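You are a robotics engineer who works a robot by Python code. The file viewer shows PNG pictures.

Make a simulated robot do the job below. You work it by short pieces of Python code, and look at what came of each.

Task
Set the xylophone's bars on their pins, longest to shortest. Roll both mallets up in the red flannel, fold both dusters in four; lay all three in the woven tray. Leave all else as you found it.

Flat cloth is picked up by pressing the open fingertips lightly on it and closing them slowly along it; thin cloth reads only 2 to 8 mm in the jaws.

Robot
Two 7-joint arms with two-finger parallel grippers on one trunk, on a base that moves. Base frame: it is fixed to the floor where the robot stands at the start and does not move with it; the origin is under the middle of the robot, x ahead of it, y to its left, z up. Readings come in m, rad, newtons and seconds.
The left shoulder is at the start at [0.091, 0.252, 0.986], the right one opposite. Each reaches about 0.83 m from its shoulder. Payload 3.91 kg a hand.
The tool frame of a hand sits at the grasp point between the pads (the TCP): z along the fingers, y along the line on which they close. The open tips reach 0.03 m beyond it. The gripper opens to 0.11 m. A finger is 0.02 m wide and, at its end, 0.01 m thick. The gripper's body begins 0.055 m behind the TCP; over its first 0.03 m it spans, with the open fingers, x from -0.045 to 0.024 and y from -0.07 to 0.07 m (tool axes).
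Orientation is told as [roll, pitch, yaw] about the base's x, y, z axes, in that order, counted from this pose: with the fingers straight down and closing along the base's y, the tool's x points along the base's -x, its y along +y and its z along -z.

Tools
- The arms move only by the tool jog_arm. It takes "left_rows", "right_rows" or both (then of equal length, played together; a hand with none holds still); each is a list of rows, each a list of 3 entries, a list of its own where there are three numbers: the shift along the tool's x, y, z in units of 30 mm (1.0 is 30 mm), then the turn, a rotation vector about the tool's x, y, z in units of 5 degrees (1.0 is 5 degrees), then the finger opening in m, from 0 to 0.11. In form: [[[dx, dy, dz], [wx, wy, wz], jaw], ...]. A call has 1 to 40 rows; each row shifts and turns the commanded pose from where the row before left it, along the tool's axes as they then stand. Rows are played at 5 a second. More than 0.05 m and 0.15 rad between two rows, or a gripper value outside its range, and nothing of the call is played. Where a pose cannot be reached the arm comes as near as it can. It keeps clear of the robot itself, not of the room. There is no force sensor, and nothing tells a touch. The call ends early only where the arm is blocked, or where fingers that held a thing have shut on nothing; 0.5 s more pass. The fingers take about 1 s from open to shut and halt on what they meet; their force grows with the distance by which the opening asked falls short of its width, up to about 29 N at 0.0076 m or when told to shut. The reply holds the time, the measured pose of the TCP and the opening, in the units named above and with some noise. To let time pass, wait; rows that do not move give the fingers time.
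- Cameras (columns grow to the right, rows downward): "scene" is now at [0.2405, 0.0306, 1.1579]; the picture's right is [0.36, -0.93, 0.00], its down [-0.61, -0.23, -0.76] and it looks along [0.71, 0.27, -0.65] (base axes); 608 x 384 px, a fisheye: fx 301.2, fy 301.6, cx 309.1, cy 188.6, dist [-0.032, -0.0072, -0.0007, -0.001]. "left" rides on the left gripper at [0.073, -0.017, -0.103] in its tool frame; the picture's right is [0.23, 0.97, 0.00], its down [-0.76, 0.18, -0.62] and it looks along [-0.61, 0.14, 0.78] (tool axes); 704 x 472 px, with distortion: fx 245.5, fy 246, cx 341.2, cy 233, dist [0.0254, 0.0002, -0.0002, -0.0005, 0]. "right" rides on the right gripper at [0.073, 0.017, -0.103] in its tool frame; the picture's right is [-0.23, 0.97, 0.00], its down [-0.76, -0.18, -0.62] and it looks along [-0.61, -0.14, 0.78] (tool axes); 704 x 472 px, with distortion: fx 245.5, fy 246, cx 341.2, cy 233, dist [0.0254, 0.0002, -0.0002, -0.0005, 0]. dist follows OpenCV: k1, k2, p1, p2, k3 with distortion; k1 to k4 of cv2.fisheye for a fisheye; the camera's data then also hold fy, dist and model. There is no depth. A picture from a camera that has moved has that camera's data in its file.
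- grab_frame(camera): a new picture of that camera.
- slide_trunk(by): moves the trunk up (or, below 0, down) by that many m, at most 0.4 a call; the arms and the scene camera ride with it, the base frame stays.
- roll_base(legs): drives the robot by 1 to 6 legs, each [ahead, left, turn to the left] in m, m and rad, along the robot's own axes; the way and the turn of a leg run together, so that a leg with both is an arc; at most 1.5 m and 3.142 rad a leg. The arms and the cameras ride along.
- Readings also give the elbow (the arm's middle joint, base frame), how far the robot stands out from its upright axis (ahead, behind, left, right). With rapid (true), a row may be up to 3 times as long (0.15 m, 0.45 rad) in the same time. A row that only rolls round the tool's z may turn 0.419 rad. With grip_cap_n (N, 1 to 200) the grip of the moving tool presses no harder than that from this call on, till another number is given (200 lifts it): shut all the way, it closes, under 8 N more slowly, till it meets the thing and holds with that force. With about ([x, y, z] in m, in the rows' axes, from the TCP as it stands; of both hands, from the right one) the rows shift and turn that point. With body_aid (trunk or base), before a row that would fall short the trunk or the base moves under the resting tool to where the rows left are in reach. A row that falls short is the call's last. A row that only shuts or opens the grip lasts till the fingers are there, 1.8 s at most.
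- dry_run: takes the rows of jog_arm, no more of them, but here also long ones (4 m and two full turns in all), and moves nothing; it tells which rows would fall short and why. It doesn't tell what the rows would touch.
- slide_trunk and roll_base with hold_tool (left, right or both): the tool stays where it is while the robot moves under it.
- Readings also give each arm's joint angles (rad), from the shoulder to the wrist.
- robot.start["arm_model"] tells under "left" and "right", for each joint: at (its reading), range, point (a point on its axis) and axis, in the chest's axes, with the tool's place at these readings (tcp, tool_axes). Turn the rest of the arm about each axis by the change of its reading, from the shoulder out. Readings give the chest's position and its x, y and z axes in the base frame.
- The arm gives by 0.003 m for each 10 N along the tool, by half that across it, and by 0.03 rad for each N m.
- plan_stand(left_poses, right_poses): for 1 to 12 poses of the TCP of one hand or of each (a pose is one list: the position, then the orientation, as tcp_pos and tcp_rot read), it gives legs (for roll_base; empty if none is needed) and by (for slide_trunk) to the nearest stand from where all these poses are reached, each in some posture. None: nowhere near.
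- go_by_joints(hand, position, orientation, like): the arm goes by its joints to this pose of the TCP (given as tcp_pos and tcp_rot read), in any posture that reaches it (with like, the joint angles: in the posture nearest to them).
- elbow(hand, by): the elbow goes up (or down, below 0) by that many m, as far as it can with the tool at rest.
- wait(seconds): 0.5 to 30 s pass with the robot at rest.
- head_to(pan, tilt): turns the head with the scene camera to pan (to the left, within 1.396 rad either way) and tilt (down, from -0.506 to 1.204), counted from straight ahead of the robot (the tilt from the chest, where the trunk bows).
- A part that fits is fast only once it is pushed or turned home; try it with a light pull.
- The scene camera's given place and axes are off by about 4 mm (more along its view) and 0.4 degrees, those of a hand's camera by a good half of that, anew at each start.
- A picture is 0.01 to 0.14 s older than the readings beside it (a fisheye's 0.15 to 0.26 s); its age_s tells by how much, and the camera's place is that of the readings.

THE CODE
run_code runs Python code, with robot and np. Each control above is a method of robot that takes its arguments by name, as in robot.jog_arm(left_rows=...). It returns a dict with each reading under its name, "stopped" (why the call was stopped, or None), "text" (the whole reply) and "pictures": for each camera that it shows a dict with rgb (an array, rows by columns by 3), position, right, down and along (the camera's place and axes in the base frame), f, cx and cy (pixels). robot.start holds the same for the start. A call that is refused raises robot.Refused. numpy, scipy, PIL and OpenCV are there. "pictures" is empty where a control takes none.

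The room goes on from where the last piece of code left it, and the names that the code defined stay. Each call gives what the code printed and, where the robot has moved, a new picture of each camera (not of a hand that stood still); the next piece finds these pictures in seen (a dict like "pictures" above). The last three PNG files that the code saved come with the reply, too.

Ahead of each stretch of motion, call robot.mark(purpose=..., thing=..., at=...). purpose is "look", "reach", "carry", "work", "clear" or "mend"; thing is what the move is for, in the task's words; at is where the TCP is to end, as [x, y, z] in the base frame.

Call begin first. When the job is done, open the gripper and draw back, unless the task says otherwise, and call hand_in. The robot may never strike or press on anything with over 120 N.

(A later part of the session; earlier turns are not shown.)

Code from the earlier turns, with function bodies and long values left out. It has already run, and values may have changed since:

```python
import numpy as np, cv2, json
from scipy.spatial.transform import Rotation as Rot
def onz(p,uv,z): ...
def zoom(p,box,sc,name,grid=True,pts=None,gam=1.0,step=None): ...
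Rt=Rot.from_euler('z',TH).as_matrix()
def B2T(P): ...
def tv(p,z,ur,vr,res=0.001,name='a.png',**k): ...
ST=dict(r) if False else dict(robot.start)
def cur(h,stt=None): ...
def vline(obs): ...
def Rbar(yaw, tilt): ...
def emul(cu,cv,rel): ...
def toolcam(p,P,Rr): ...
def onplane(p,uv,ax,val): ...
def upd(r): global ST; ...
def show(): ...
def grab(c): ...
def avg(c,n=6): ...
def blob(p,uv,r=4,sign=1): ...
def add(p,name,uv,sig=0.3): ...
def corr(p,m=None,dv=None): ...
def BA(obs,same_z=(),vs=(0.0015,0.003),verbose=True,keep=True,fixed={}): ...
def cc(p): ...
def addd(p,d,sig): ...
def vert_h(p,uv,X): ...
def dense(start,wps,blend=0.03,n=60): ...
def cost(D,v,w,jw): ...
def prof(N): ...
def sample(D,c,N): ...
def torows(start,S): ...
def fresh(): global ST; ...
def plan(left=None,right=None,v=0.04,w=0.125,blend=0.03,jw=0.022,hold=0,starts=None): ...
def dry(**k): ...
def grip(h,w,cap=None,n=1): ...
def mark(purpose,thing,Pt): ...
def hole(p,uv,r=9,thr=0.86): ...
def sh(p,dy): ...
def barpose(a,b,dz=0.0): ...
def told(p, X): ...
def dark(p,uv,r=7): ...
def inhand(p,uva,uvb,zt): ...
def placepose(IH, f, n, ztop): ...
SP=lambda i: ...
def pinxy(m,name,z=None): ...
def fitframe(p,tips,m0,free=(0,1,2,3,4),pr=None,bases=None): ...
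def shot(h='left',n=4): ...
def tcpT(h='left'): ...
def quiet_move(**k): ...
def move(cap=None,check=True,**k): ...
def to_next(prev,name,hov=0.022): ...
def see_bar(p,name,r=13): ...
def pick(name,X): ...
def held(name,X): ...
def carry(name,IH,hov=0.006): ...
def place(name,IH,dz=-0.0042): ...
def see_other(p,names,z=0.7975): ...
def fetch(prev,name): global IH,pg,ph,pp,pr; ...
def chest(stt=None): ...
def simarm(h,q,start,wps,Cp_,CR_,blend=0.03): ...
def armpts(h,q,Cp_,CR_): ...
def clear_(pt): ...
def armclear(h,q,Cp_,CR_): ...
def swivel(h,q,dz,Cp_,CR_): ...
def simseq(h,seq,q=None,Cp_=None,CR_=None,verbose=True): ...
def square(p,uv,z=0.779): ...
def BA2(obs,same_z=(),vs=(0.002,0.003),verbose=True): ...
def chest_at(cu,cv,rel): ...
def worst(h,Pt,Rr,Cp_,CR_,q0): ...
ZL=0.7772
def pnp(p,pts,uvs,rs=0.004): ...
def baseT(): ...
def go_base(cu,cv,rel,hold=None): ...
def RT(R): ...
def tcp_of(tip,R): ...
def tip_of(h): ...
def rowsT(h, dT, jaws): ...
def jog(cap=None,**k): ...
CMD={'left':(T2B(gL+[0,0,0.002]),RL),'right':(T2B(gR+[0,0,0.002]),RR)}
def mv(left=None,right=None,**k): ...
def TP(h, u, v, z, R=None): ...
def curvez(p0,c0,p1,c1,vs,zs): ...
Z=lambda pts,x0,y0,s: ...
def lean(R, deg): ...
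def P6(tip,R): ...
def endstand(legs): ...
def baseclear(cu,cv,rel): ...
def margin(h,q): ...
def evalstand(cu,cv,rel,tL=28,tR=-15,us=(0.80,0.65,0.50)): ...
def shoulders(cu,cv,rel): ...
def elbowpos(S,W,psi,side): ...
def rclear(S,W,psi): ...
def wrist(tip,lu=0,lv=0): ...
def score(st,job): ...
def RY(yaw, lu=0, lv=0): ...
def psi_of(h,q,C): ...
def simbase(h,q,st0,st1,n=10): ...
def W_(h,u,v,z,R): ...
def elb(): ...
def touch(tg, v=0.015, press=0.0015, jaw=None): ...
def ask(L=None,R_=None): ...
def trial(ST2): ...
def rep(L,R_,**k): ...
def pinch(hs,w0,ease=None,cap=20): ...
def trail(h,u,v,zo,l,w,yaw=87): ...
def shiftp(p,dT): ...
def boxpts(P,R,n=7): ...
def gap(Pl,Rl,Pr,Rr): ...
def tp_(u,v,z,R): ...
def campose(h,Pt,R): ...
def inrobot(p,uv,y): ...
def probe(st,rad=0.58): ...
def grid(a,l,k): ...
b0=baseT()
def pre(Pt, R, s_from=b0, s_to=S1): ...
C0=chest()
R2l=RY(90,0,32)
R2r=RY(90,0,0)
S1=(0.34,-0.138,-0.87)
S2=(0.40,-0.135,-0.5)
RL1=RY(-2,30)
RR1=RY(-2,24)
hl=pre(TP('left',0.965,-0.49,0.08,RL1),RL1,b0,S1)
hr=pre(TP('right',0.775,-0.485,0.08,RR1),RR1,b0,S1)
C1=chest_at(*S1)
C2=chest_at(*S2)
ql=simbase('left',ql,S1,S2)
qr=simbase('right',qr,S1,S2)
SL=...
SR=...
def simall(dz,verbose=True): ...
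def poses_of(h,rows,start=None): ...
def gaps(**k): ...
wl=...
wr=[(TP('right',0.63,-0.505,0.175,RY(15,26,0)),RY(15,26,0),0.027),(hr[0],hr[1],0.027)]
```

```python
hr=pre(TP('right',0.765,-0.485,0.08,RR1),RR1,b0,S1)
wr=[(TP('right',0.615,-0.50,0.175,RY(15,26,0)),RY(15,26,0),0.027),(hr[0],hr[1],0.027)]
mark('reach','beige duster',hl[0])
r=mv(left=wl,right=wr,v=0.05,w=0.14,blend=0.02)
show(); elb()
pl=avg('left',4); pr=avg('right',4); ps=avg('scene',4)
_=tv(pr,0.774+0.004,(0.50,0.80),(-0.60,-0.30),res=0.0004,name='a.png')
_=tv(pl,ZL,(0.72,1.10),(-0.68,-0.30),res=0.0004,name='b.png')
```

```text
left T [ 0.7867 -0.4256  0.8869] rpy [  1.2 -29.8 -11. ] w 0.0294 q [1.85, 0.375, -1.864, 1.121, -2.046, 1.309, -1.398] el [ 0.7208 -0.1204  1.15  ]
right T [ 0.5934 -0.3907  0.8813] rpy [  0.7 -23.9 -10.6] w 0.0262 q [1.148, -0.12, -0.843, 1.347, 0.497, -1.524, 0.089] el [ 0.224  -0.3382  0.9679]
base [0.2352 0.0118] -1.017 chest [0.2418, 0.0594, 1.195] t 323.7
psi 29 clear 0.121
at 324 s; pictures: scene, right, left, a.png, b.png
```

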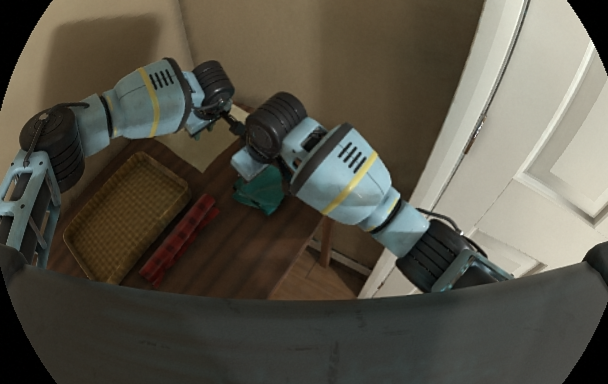

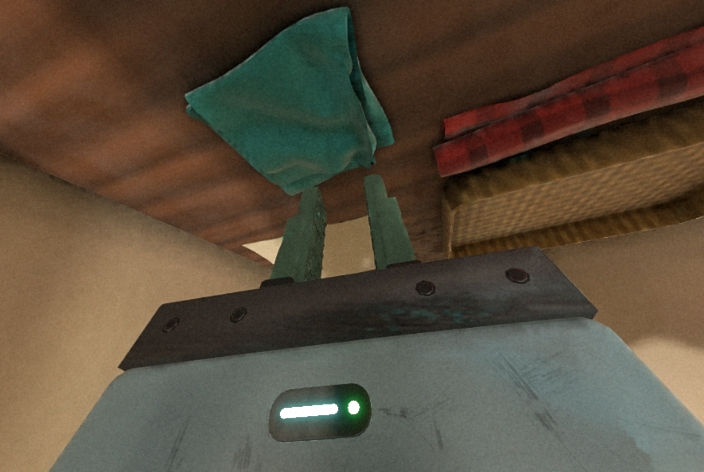

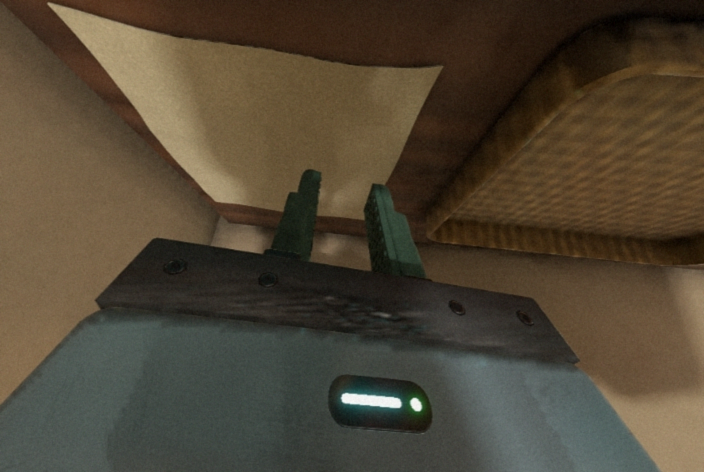

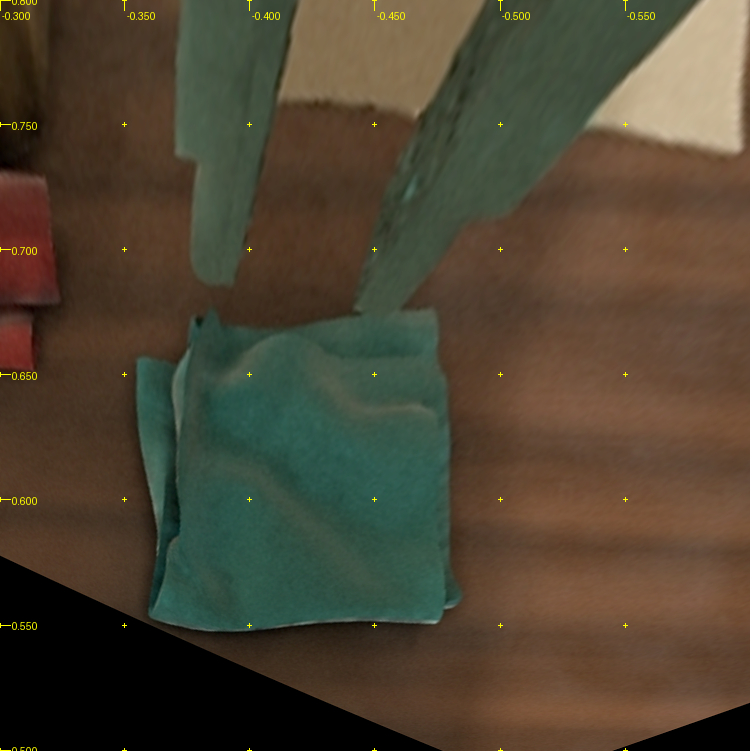

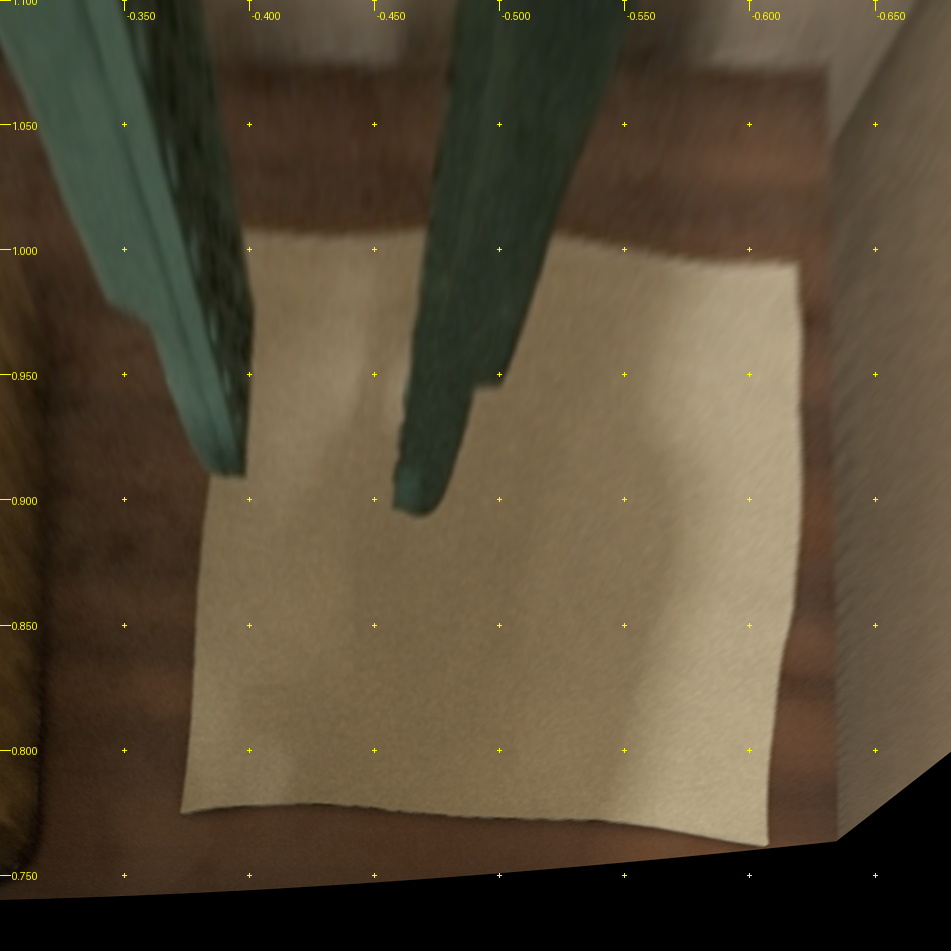

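```python
mark('reach','beige duster',TP('right',0.765,-0.485,0.08,RR1))
r=upd(robot.elbow(hand='right',by=-0.018)); CMD['right']=None; elb()
qr=np.array(ST['right_joint angles']); print(qr)
cl=[round(armclear('right',qr,*chest_at(*(np.array(baseT())*(1-s)+np.array(S1)*s))),3) for s in np.linspace(0,1,6)]; print(cl)
if min(cl)>0.045:
    r=go_base(*S1); CMD['left']=None; CMD['right']=None
show(); elb()
pl=avg('left',5); pr=avg('right',5)
_=tv(pr,0.774,(0.72,1.10),(-0.68,-0.30),res=0.0004,name='a.png')
_=tv(pl,ZL,(0.72,1.10),(-0.68,-0.30),res=0.0004,name='b.png')
```

```text
psi 18 clear 0.139
[ 1.072 -0.202 -0.702  1.347  0.36  -1.578 -0.023]
[np.float64(0.14), np.float64(0.121), np.float64(0.099), np.float64(0.075), np.float64(0.058), np.float64(0.048)]
{'legs': [[0.1829773953495454, -0.0030929220334526986, 0.1469999999999999]]} ['stands out: [0.7, 0.28, 0.42, 0.32]']
left T [ 0.9455 -0.4911  0.8864] rpy [  1.2 -29.8  -2.7] w 0.0294 q [1.854, 0.377, -1.862, 1.126, -2.046, 1.311, -1.396] el [ 0.8369 -0.1981  1.1489]
right T [ 0.7501 -0.4843  0.8809] rpy [  0.9 -23.8  -2.4] w 0.0262 q [1.072, -0.202, -0.703, 1.347, 0.36, -1.576, -0.021] el [ 0.3825 -0.4555  0.9549]
base [ 0.3341 -0.1383] -0.877 chest [0.3868, -0.0497, 1.194] t 326.4
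psi 18 clear 0.045
at 326 s; pictures: scene, right, left, a.png, b.png
```

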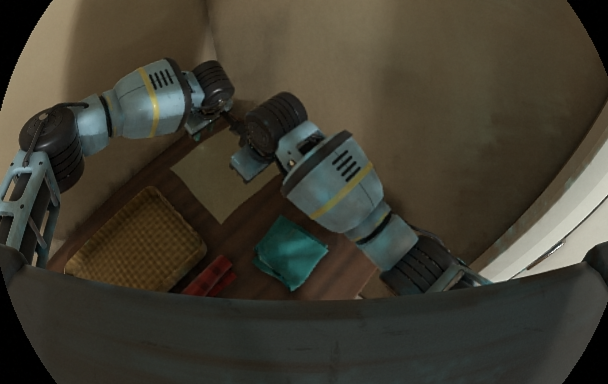

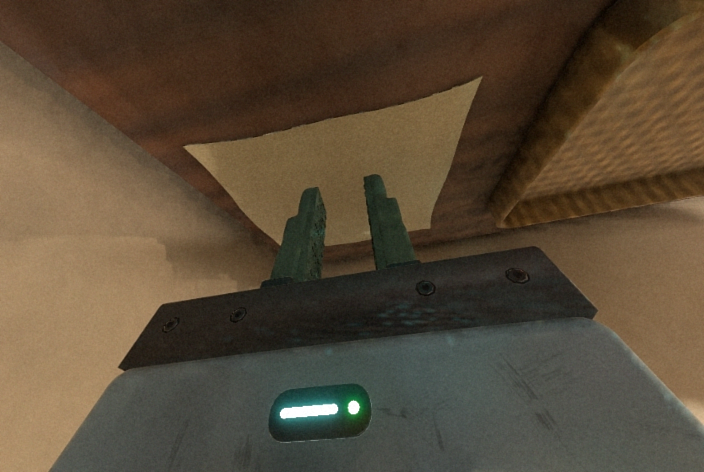

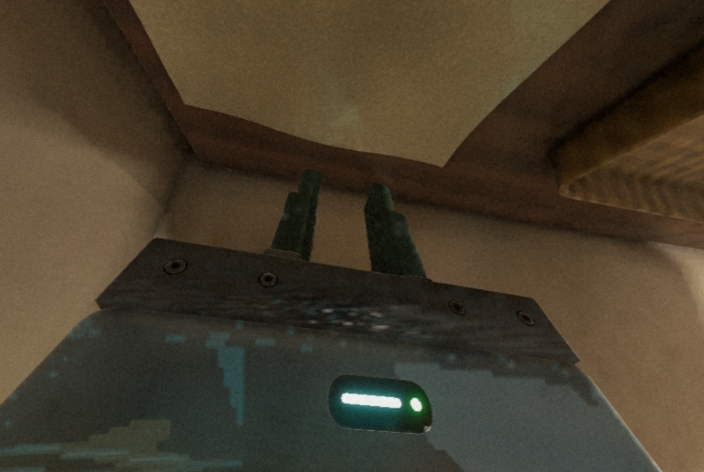

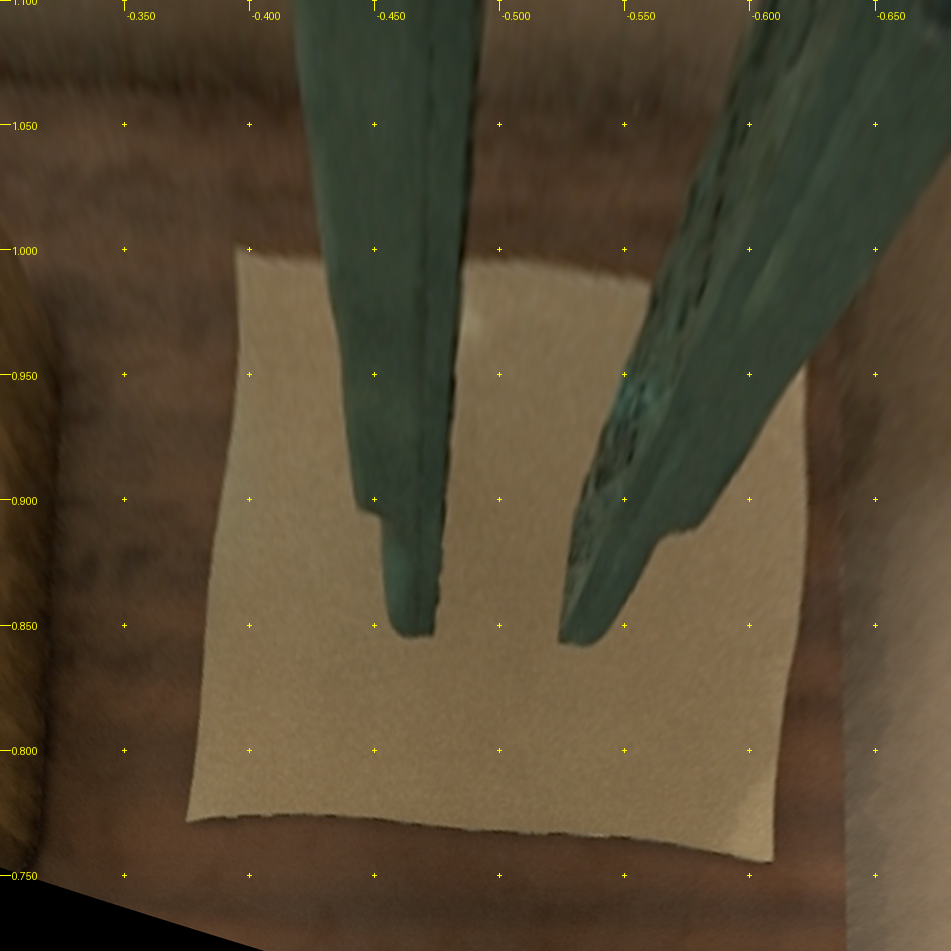

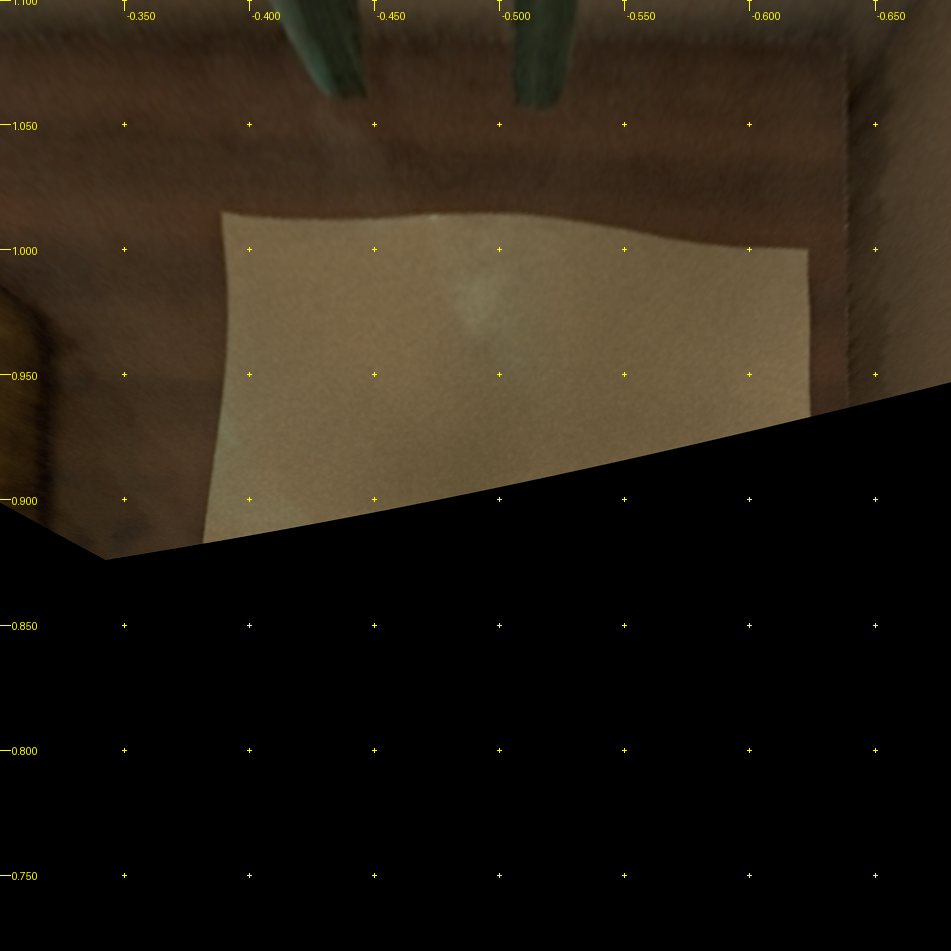

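```python
RL1=RY(-3,30); RR1=RY(-3,24)
pL=(0.995,-0.5045); pR=(0.802,-0.492)
wl=[(TP('left',pL[0]-0.002,pL[1],0.025,RL1),RL1,0.029),(TP('left',*pL,0.009,RL1),RL1,0.029)]
wr=[(TP('right',pR[0]-0.002,pR[1],0.025,RR1),RR1,0.029),(TP('right',*pR,0.009,RR1),RR1,0.029)]
_=gaps(left=wl,right=wr,v=0.04); _=dry(left=wl+[(TP('left',*pL,0.0,RL1),RL1,0.029)],right=wr+[(TP('right',*pR,-0.002,RR1),RR1,0.029)],v=0.04)
```

```text
gaps [0.029, 0.028, 0.026, 0.025, 0.025]
5 rows: every row is in reach
at 326 s; pictures: scene
```

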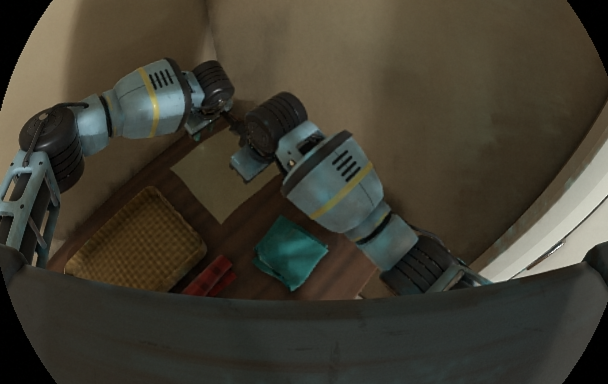

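```python
mark('reach','beige duster',TP('left',*pL,0.002,RL1))
r=mv(left=wl,right=wr,v=0.04)
free={h:cur(h)[0][2]-CMD[h][0][2] for h in('left','right')}; print('free',free)
zL,zR=0.001,0.0005
lag=touch({'left':(*pL,zL,RL1),'right':(*pR,zR,RR1)})
show(); elb()
pl=avg('left',5); pr=avg('right',5)
_=tv(pr,0.774,(0.72,0.92),(-0.66,-0.33),res=0.0004,name='a.png')
_=tv(pl,ZL,(0.88,1.08),(-0.66,-0.33),res=0.0004,name='b.png')
```

```text
free {'left': np.float64(0.0005286708978238241), 'right': np.float64(0.0005125732928505933)}
lag {'left': np.float64(0.8), 'right': np.float64(0.8)}
left T [ 0.9799 -0.5044  0.8079] rpy [  1.5 -30.2  -3.3] w 0.0294 q [1.681, 0.202, -1.864, 0.661, -2.04, 1.103, -1.587] el [ 0.7941 -0.2352  1.092 ]
right T [ 0.79   -0.4917  0.8026] rpy [  1.3 -24.   -3.3] w 0.0275 q [1.124, -0.295, -0.703, 0.922, 0.342, -1.258, -0.094] el [ 0.4091 -0.4406  0.9741]
base [ 0.3342 -0.1387] -0.877 chest [0.3864, -0.0495, 1.1941] t 328.9
psi 17 clear 0.067
at 329 s; pictures: scene, right, left, a.png, b.png
```

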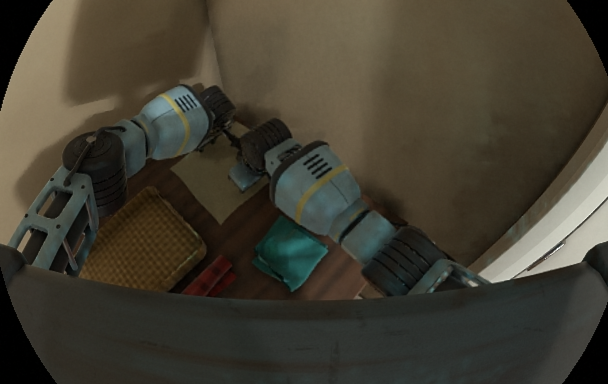

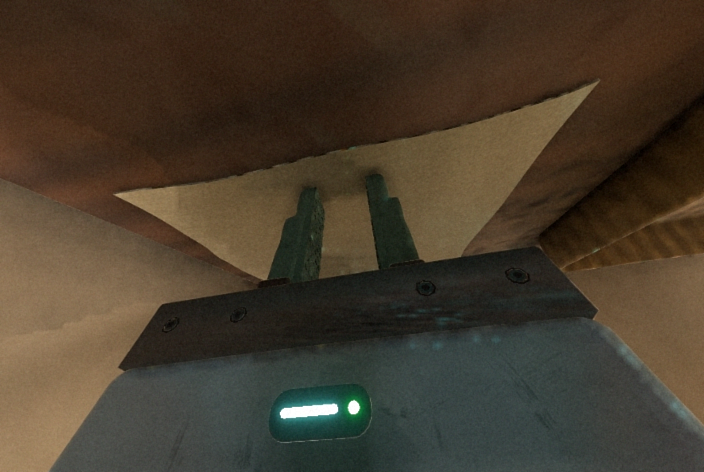

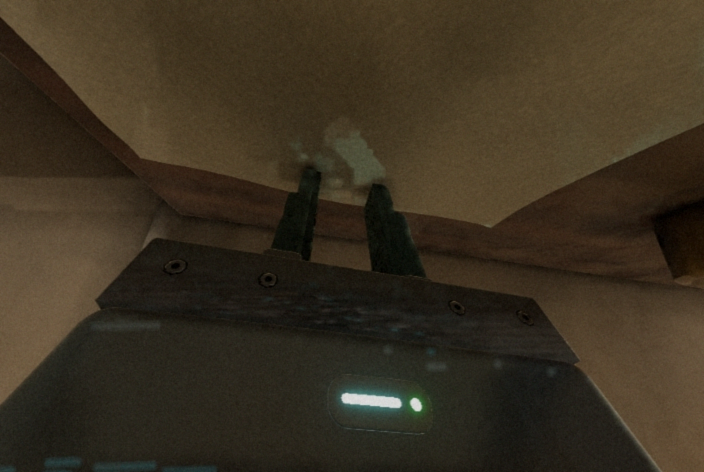

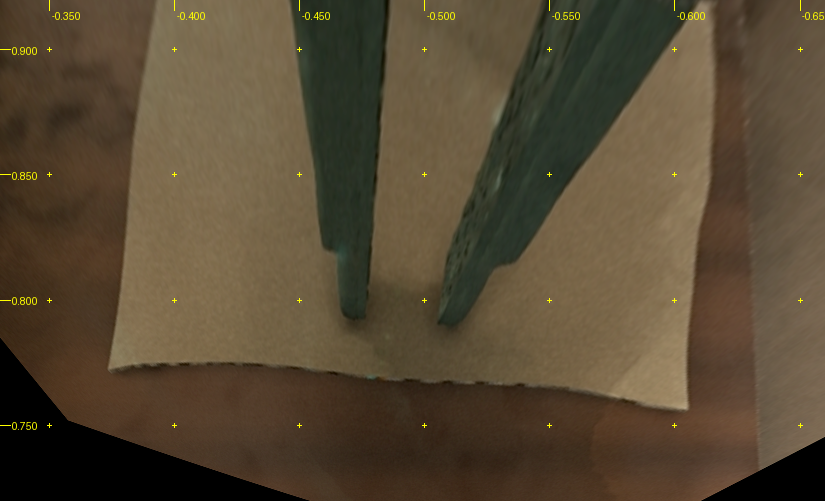

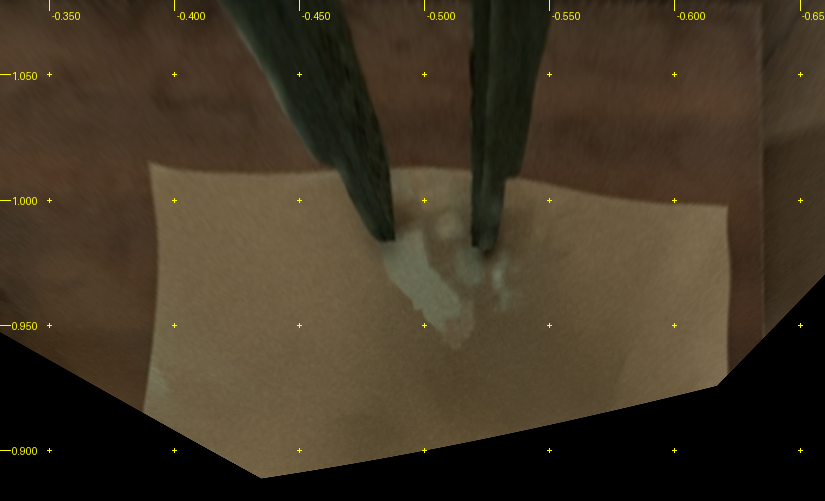

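```python
pR=(0.802,-0.4895)
zL,zR=-0.0022,-0.0027
mark('work','beige duster',TP('left',*pL,zL,RL1))
lag=touch({'left':(*pL,zL,RL1),'right':(*pR,zR,RR1)})
show()
```

```text
lag {'left': np.float64(3.8), 'right': np.float64(3.7)}
left T [ 0.9799 -0.5047  0.8077] rpy [  1.4 -30.2  -3.2] w 0.0291 q [1.677, 0.195, -1.862, 0.646, -2.037, 1.1, -1.593] el [ 0.7915 -0.2364  1.091 ]
right T [ 0.7898 -0.4899  0.8023] rpy [  0.8 -24.4  -3. ] w 0.0282 q [1.127, -0.281, -0.74, 0.93, 0.363, -1.246, -0.072] el [ 0.4074 -0.4431  0.9731]
base [ 0.3342 -0.1387] -0.877 chest [0.3852, -0.0493, 1.1939] t 330.1
at 330 s; pictures: scene
```

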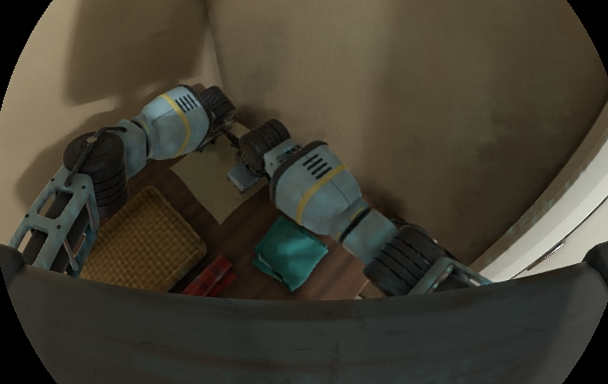

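```python
w=pinch(['left','right'],0.028,ease={'left':0.001,'right':0.001})
show()
pl=avg('left',5); pr=avg('right',5)
_=zoom(pr,(100,60,620,300),2,'a.png',gam=0.7)
_=zoom(pl,(100,40,620,300),2,'b.png',gam=0.6)
```

```text
widths {'left': 0.0, 'right': 0.0022}
left T [ 0.9796 -0.5046  0.8075] rpy [  1.5 -30.1  -3.3] w 0.0 q [1.681, 0.201, -1.862, 0.658, -2.039, 1.101, -1.59] el [ 0.793  -0.2347  1.092 ]
right T [ 0.79   -0.4898  0.8023] rpy [  1.1 -24.5  -2.9] w 0.0022 q [1.127, -0.281, -0.738, 0.934, 0.368, -1.246, -0.077] el [ 0.4059 -0.4438  0.9732]
base [ 0.3342 -0.1387] -0.877 chest [0.3862, -0.0495, 1.1938] t 337.7
at 338 s; pictures: scene, right, left, a.png, b.png
```

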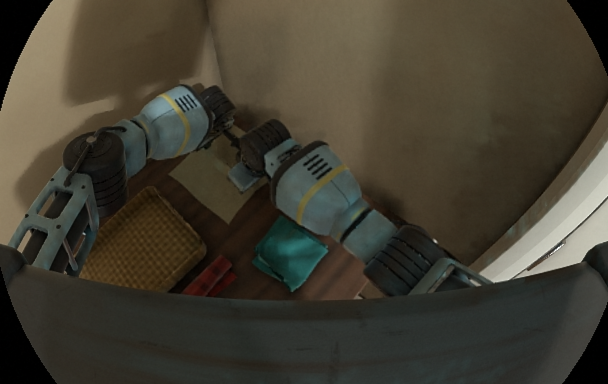

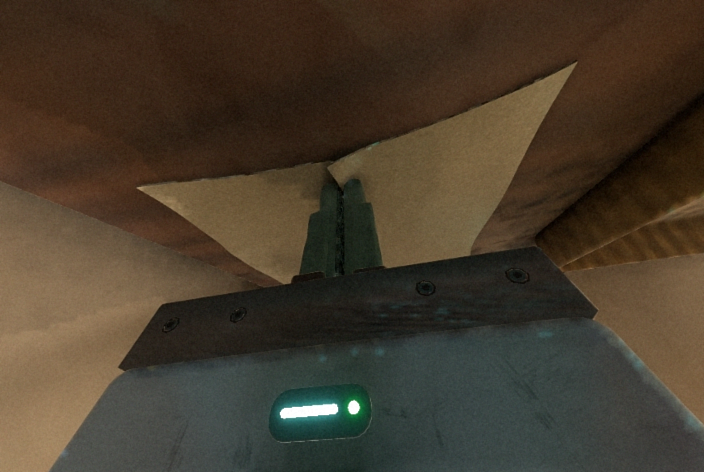

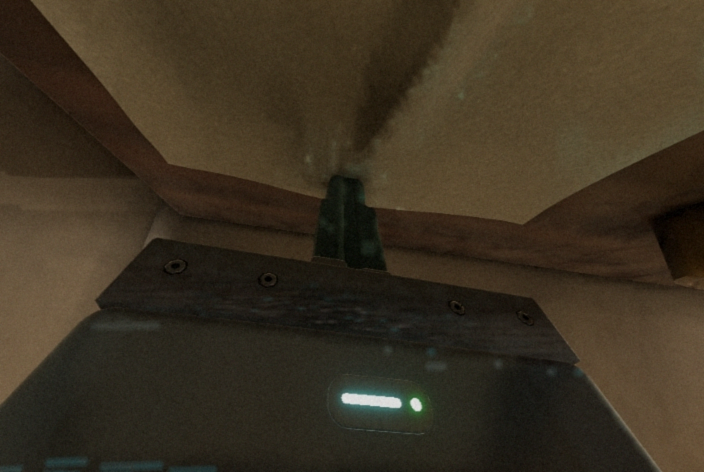

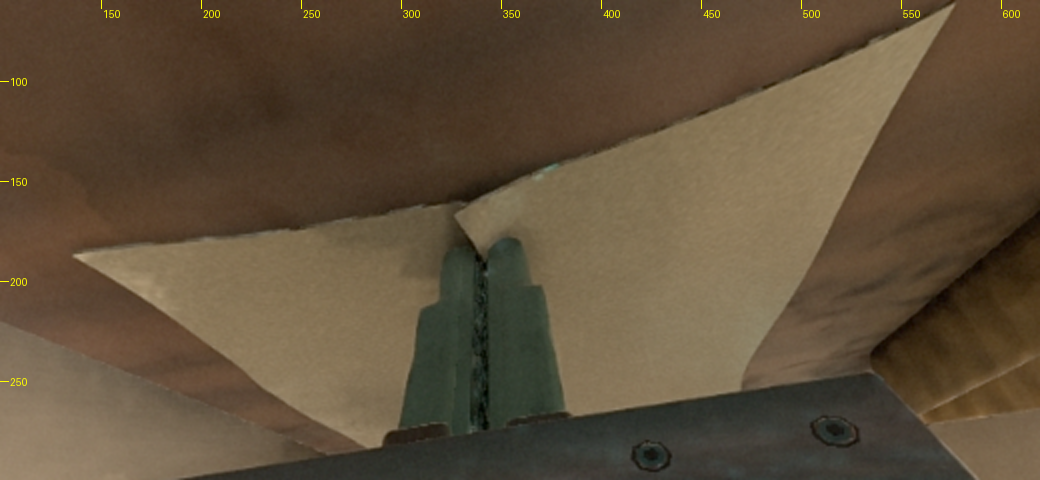

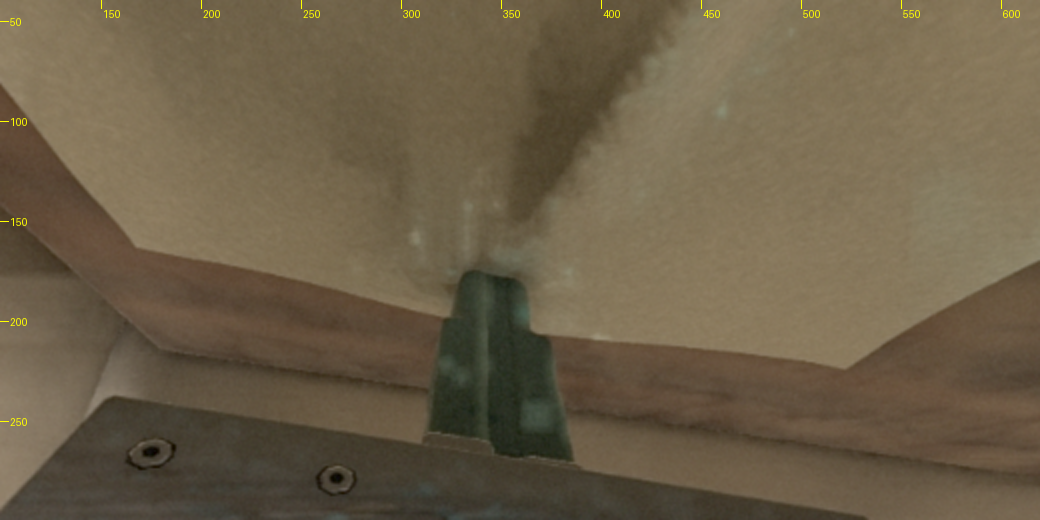

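```python
_=tv(pl,ZL-0.001,(0.88,1.08),(-0.66,-0.33),res=0.0004,name='b.png',gam=0.6)
_=tv(pr,0.7725,(0.72,0.95),(-0.66,-0.33),res=0.0004,name='a.png')
print(B2T(onz(pl,np.array([[168,163],[523,223],[346,178]],float),ZL-0.001)).round(4), tip_of('left'))
print((Rt.T@cur('left')[1]).round(4))
```

```text
[[ 1.     -0.6076  0.7762]
 [ 1.0024 -0.3746  0.7762]
 [ 0.984  -0.504   0.7762]] [ 0.9946 -0.5047  0.7817]
[[-0.8639  0.0449  0.5017]
 [ 0.0502  0.9987 -0.0031]
 [-0.5012  0.0225 -0.865 ]]
at 338 s; pictures: b.png, a.png
```

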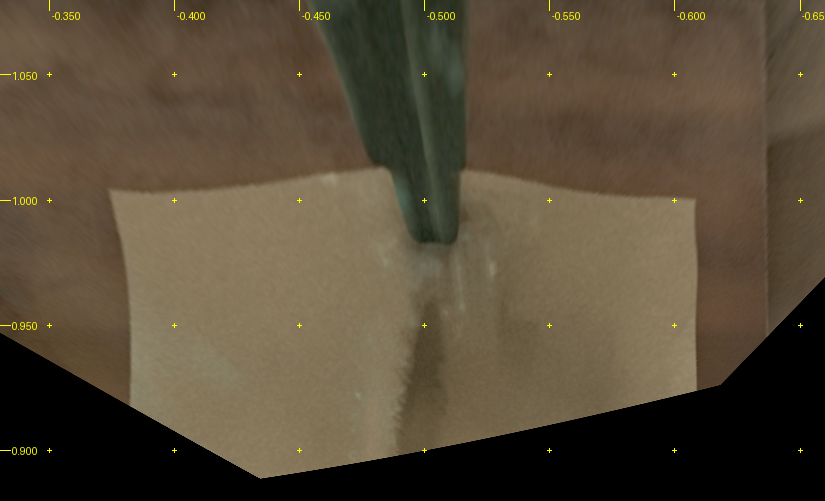

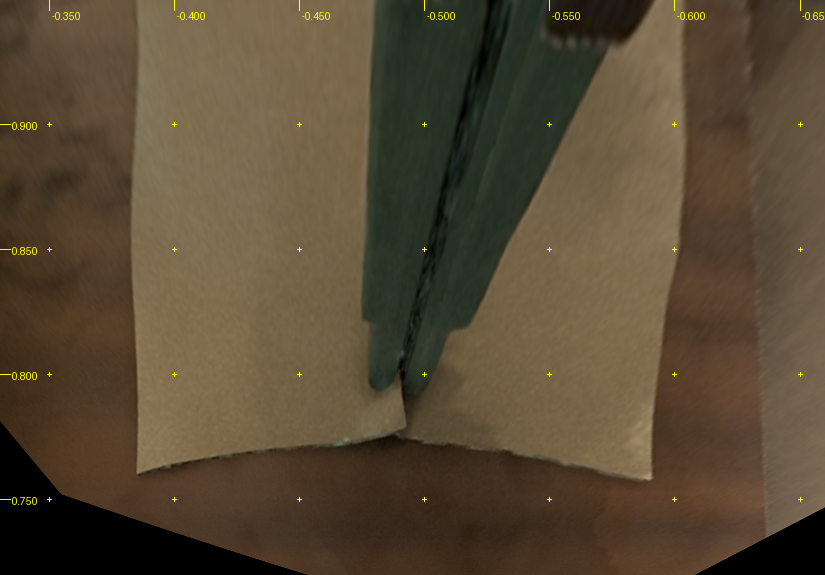

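```python
def RZ(yaw,lu=0,lv=0):
    # lean first, then turn about the vertical: keeps the closing axis level
    return Rot.from_euler('z',np.radians(yaw)).as_matrix()@RY(0,lu,lv)
RL1=RZ(-1,30); print((Rt.T@RL1).round(3))
pL=(0.993,-0.4935)
mark('mend','beige duster',TP('left',*pL,-0.0012,RL1))
r=mv(left=[(TP('left',0.9945,-0.503,0.008,RL1),RL1,0.0)],v=0.025)
r=mv(left=[(TP('left',*pL,0.012,RL1),RL1,0.033)],v=0.02,jw=0.015)
lag=touch({'left':(*pL,-0.0015,RL1)},v=0.02)
print(ST['left_gripper_width'],(Rt.T@cur('left')[1])[2].round(4))
p0=avg('left',3); _=tv(p0,ZL-0.001,(0.88,1.08),(-0.66,-0.33),res=0.0004,name='c.png',gam=0.6)
w=pinch(['left'],0.032)
show()
pl=avg('left',5)
_=tv(pl,ZL-0.001,(0.88,1.08),(-0.66,-0.33),res=0.0004,name='b.png',gam=0.6)
```

```text
[[-0.866  0.017  0.5  ]
 [ 0.015  1.    -0.009]
 [-0.5   -0.    -0.866]]
lag {'left': np.float64(2.9)}
0.033 [-0.5012 -0.0017 -0.8653]
widths {'left': 0.0022}
left T [ 0.9775 -0.4935  0.8074] rpy [ -0.1 -30.3  -0.9] w 0.0022 q [1.695, 0.267, -1.873, 0.787, -2.068, 1.115, -1.487] el [ 0.8089 -0.2201  1.0969]
right T [ 0.79   -0.4899  0.8023] rpy [  1.1 -24.5  -2.9] w 0.0022 q [1.127, -0.281, -0.738, 0.934, 0.368, -1.246, -0.077] el [ 0.4059 -0.4438  0.9732]
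base [ 0.3342 -0.1387] -0.877 chest [0.3862, -0.0494, 1.1938] t 344.6
at 345 s; pictures: scene, left, c.png, b.png
```

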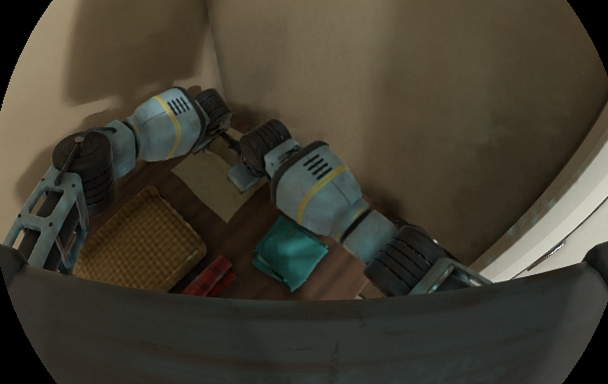

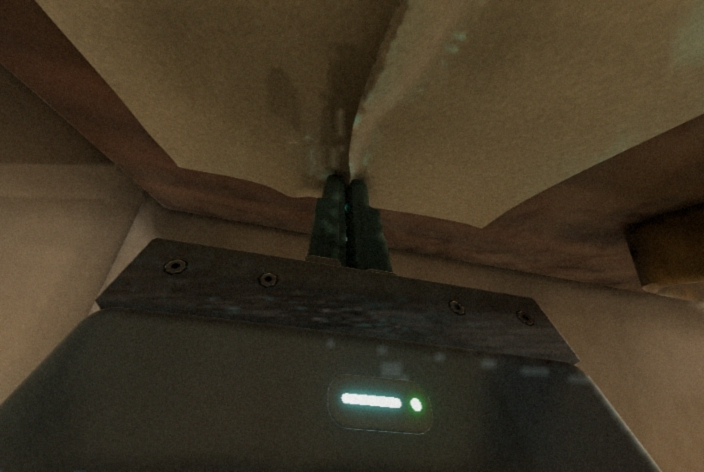

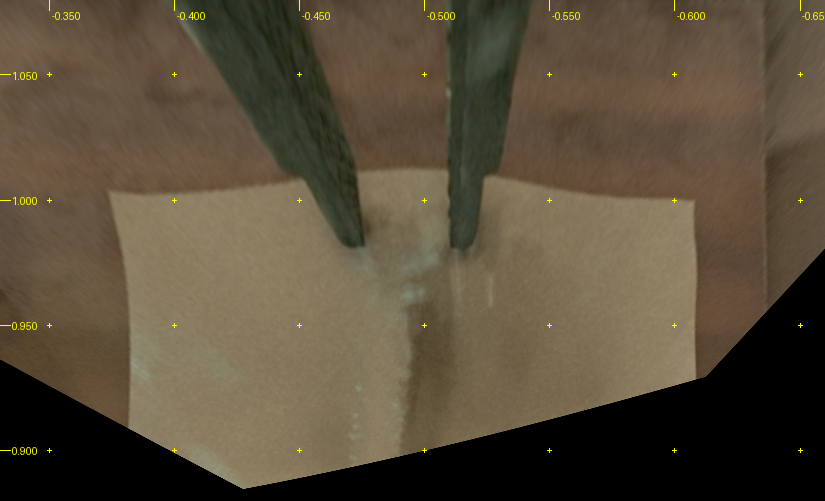

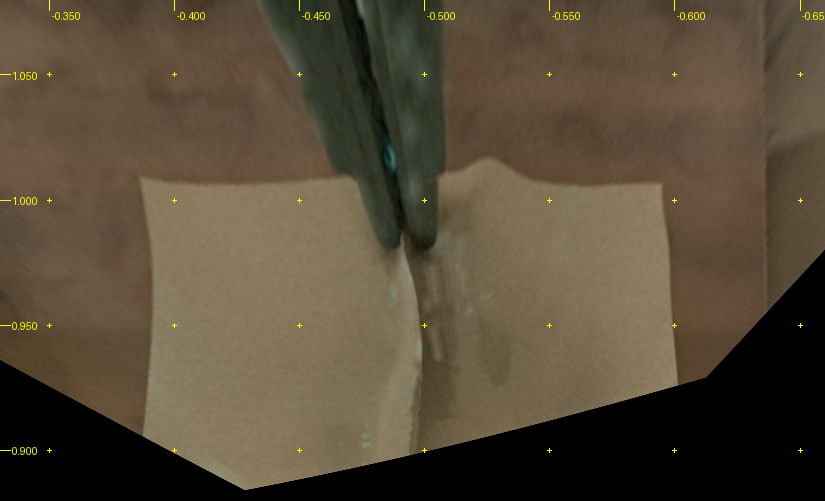

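```python
pL=(0.993,-0.4935); pR=(0.802,-0.4895)
wl=[(TP('left',pL[0],pL[1],0.06,RL1),RL1,0.0),(TP('left',pL[0],pL[1]-0.004,0.10,RL1),RL1,0.0),(TP('left',pL[0],pL[1]-0.018,0.124,RL1),RL1,0.0)]
wr=[(TP('right',pR[0],pR[1],0.06,RR1),RR1,0.0),(TP('right',pR[0],pR[1]-0.004,0.10,RR1),RR1,0.0),(TP('right',pR[0],pR[1]-0.018,0.124,RR1),RR1,0.0)]
_=simseq('right',[(x[0],x[1]) for x in wr])
mark('work','beige duster',wl[-1][0])
r=mv(left=wl,right=wr,v=0.022,blend=0.02)
show(); elb()
pl=avg('left',5); pr=avg('right',5); ps=avg('scene',5)
_=zoom(pr,(150,0,560,280),2.5,'a.png',gam=0.7)
_=zoom(pl,(150,0,560,280),2.5,'b.png',gam=0.6)
_=zoom(ps,(150,80,330,240),5,'c.png',gam=0.6)
```

```text
r [ 0.79  -0.49   0.861] q [ 1.17 -0.27 -0.72  1.07  0.38 -1.42 -0.03] el [ 0.41 -0.45  0.98] clear 0.059 err 0.000
r [ 0.79  -0.494  0.901] q [ 1.22 -0.28 -0.69  1.13  0.4  -1.51 -0.02] el [ 0.42 -0.46  0.99] clear 0.056 err 0.000
r [ 0.79  -0.507  0.925] q [ 1.26 -0.27 -0.67  1.13  0.42 -1.55 -0.03] el [ 0.42 -0.47  1.01] clear 0.051 err 0.000
left T [ 0.9779 -0.5113  0.9311] rpy [ -0.  -29.9  -1. ] w 0.0022 q [1.899, 0.326, -1.819, 0.944, -1.988, 1.314, -1.538] el [ 0.8278 -0.2131  1.1639]
right T [ 0.7897 -0.5078  0.9259] rpy [  1.5 -24.1  -3.4] w 0.0022 q [1.288, -0.237, -0.724, 1.133, 0.49, -1.531, 0.005] el [ 0.4177 -0.48    1.0099]
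base [ 0.3342 -0.1387] -0.877 chest [0.3866, -0.0496, 1.1937] t 346.6
psi 25 clear 0.043
at 348 s; pictures: scene, right, left, a.png, b.png, c.png
```

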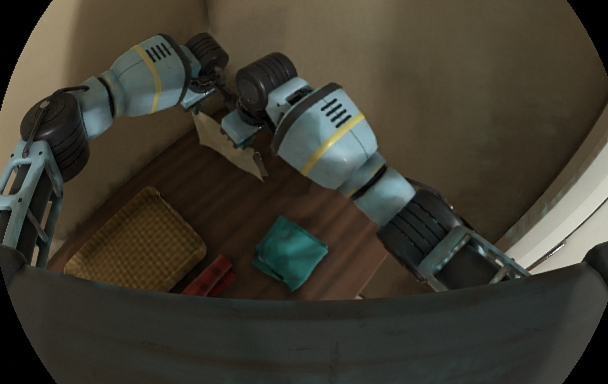

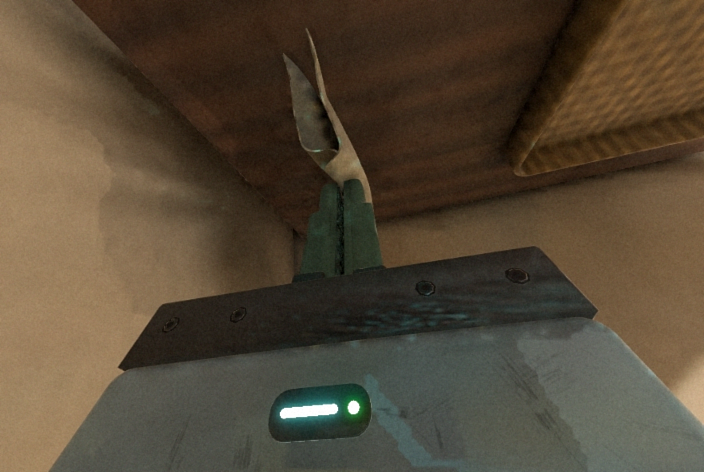

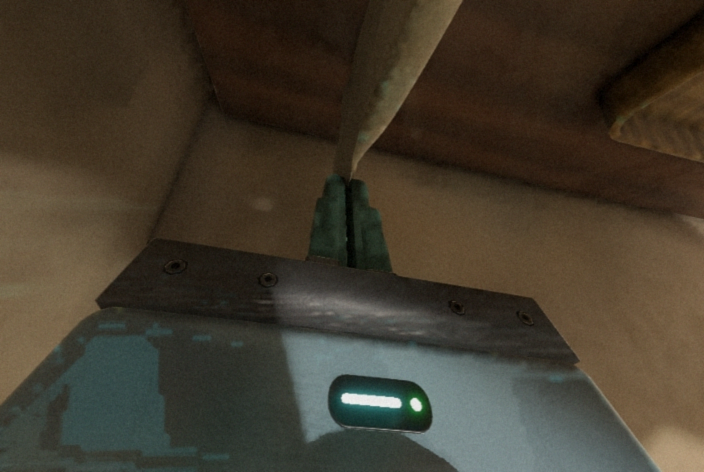

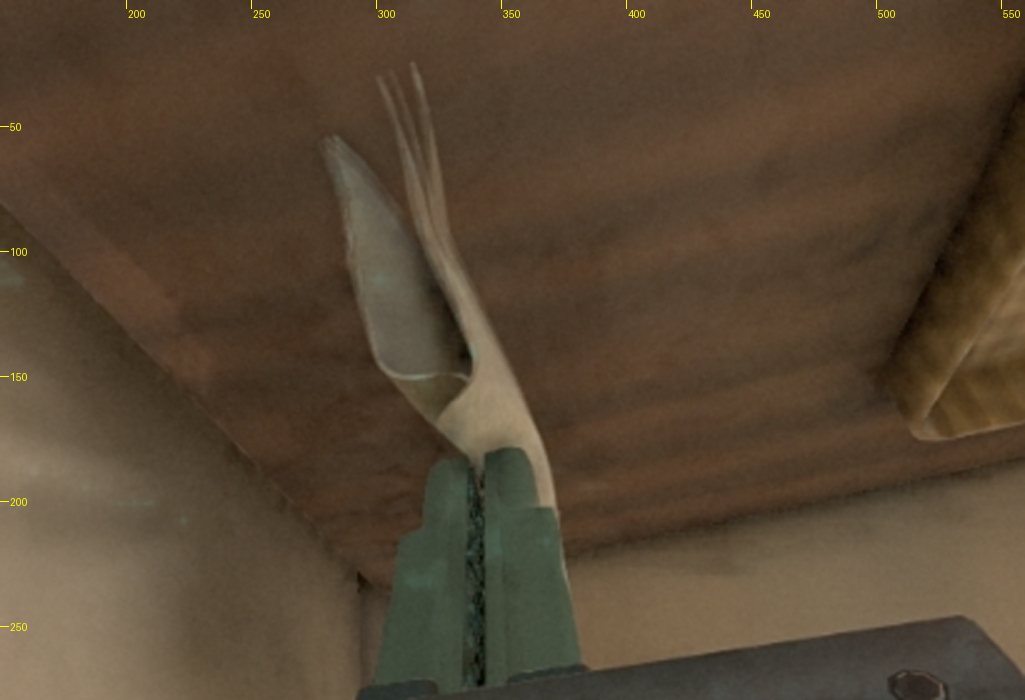

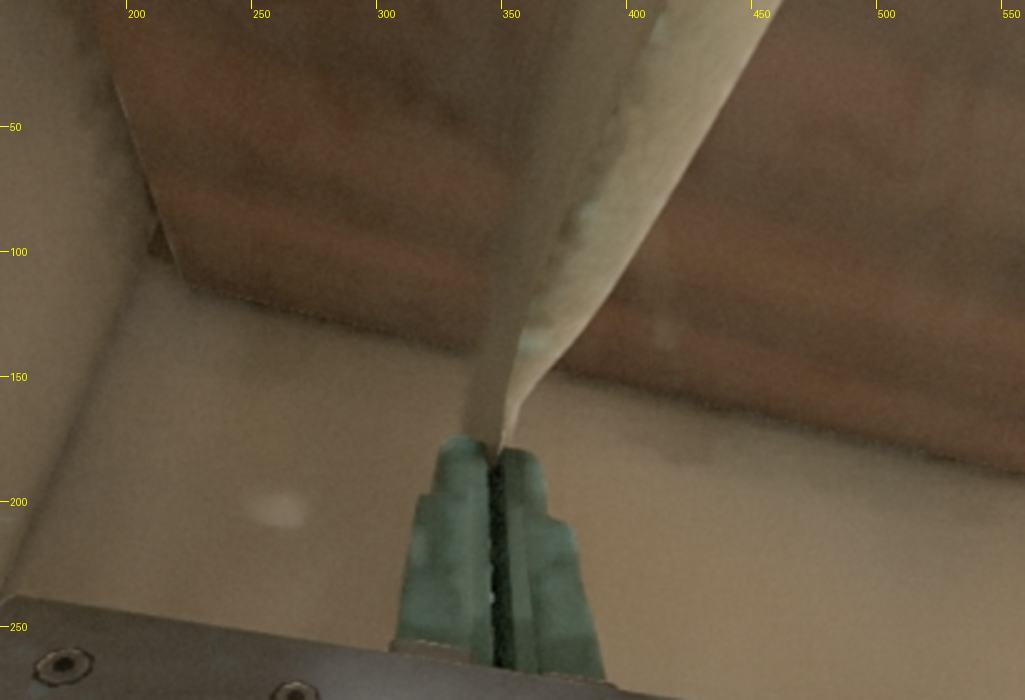

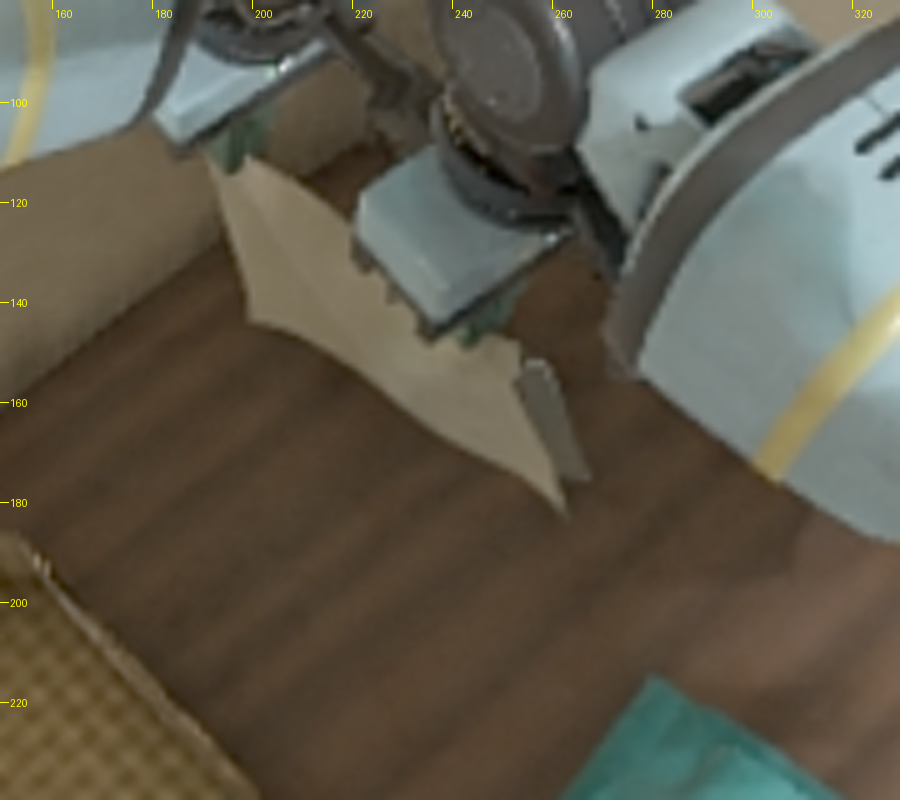

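```python
prof=[(0.022,0.104,0.1),(0.048,0.083,0.3),(0.078,0.053,0.6),(0.106,0.025,0.85),(0.127,0.011,1.0)]
def RLv(R,lv): return Rot.from_rotvec(Rt@np.array([-np.radians(lv),0,0])).as_matrix()@R
wl=[(TP('left',pL[0],pL[1]-0.018+dv,z,RLv(RL1,14*s)),RLv(RL1,14*s),0.0) for dv,z,s in prof]
wr=[(TP('right',pR[0],pR[1]-0.018+dv,z,RLv(RR1,8*s)),RLv(RR1,8*s),0.0) for dv,z,s in prof]
_=simseq('right',[(x[0],x[1]) for x in wr]); _=gaps(left=wl,right=wr,v=0.022); t=dry(left=wl,right=wr,v=0.022)
```

```text
r [ 0.79  -0.485  0.905] q [ 1.24 -0.25 -0.77  1.15  0.45 -1.51  0.04] el [ 0.42 -0.47  1.  ] clear 0.043 err 0.000
r [ 0.79  -0.458  0.884] q [ 1.19 -0.27 -0.83  1.17  0.39 -1.48  0.09] el [ 0.41 -0.45  0.98] clear 0.051 err 0.000
r [ 0.79  -0.427  0.854] q [ 1.13 -0.3  -0.9   1.16  0.31 -1.43  0.14] el [ 0.41 -0.43  0.97] clear 0.059 err 0.000
r [ 0.79  -0.398  0.826] q [ 1.07 -0.33 -0.97  1.13  0.24 -1.38  0.19] el [ 0.41 -0.42  0.96] clear 0.071 err 0.000
r [ 0.79  -0.377  0.812] q [ 1.05 -0.36 -1.02  1.1   0.19 -1.35  0.23] el [ 0.41 -0.4   0.96] clear 0.084 err 0.000
Traceback (most recent call last):
  File "code185", line 5, in <module>
    _=simseq('right',[(x[0],x[1]) for x in wr]); _=gaps(left=wl,right=wr,v=0.022); t=dry(left=wl,right=wr,v=0.022)
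                                                   ~~~~^^^^^^^^^^^^^^^^^^^^^^^^^^
  File "code175", line 8, in gaps
    rows=plan(starts=st,**k); A=poses_of('left',rows['left_rows']); B=poses_of('right',rows['right_rows'])
  File "code19", line 49, in plan
    S=sample(D,c,N); S+=[S[-1]]*hold; out[h+'_rows']=torows(st,S)
  File "code19", line 26, in sample
    for s in prof(N)*c[-1]:
             ~~~~^^^
TypeError: 'list' object is not callable
at 348 s; pictures: none, as the robot has not moved
```

```python
import linecache, ast
lay_pts=list(prof)
defs_={}
for i_ in range(1,400):
    src_=''.join(linecache.getlines('code%d'%i_))
    if not src_: continue
    try: tr_=ast.parse(src_)
    except Exception: continue
    for nd_ in tr_.body:
        if isinstance(nd_,ast.FunctionDef): defs_.setdefault(nd_.name,[]).append((i_,ast.get_source_segment(src_,nd_)))
bad_=[k_ for k_ in defs_ if not callable(globals().get(k_))]; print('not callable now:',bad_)
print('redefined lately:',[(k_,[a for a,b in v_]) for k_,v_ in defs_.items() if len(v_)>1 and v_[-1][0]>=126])
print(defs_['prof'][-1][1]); exec(defs_['prof'][-1][1],globals())
_=gaps(left=wl,right=wr,v=0.022); _=dry(left=wl,right=wr,v=0.022)
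```

```text
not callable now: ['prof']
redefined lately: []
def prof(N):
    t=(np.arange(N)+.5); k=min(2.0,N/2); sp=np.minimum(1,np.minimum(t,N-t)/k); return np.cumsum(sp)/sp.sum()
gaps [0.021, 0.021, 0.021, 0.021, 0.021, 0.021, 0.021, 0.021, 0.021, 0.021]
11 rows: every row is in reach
at 349 s; pictures: scene
```

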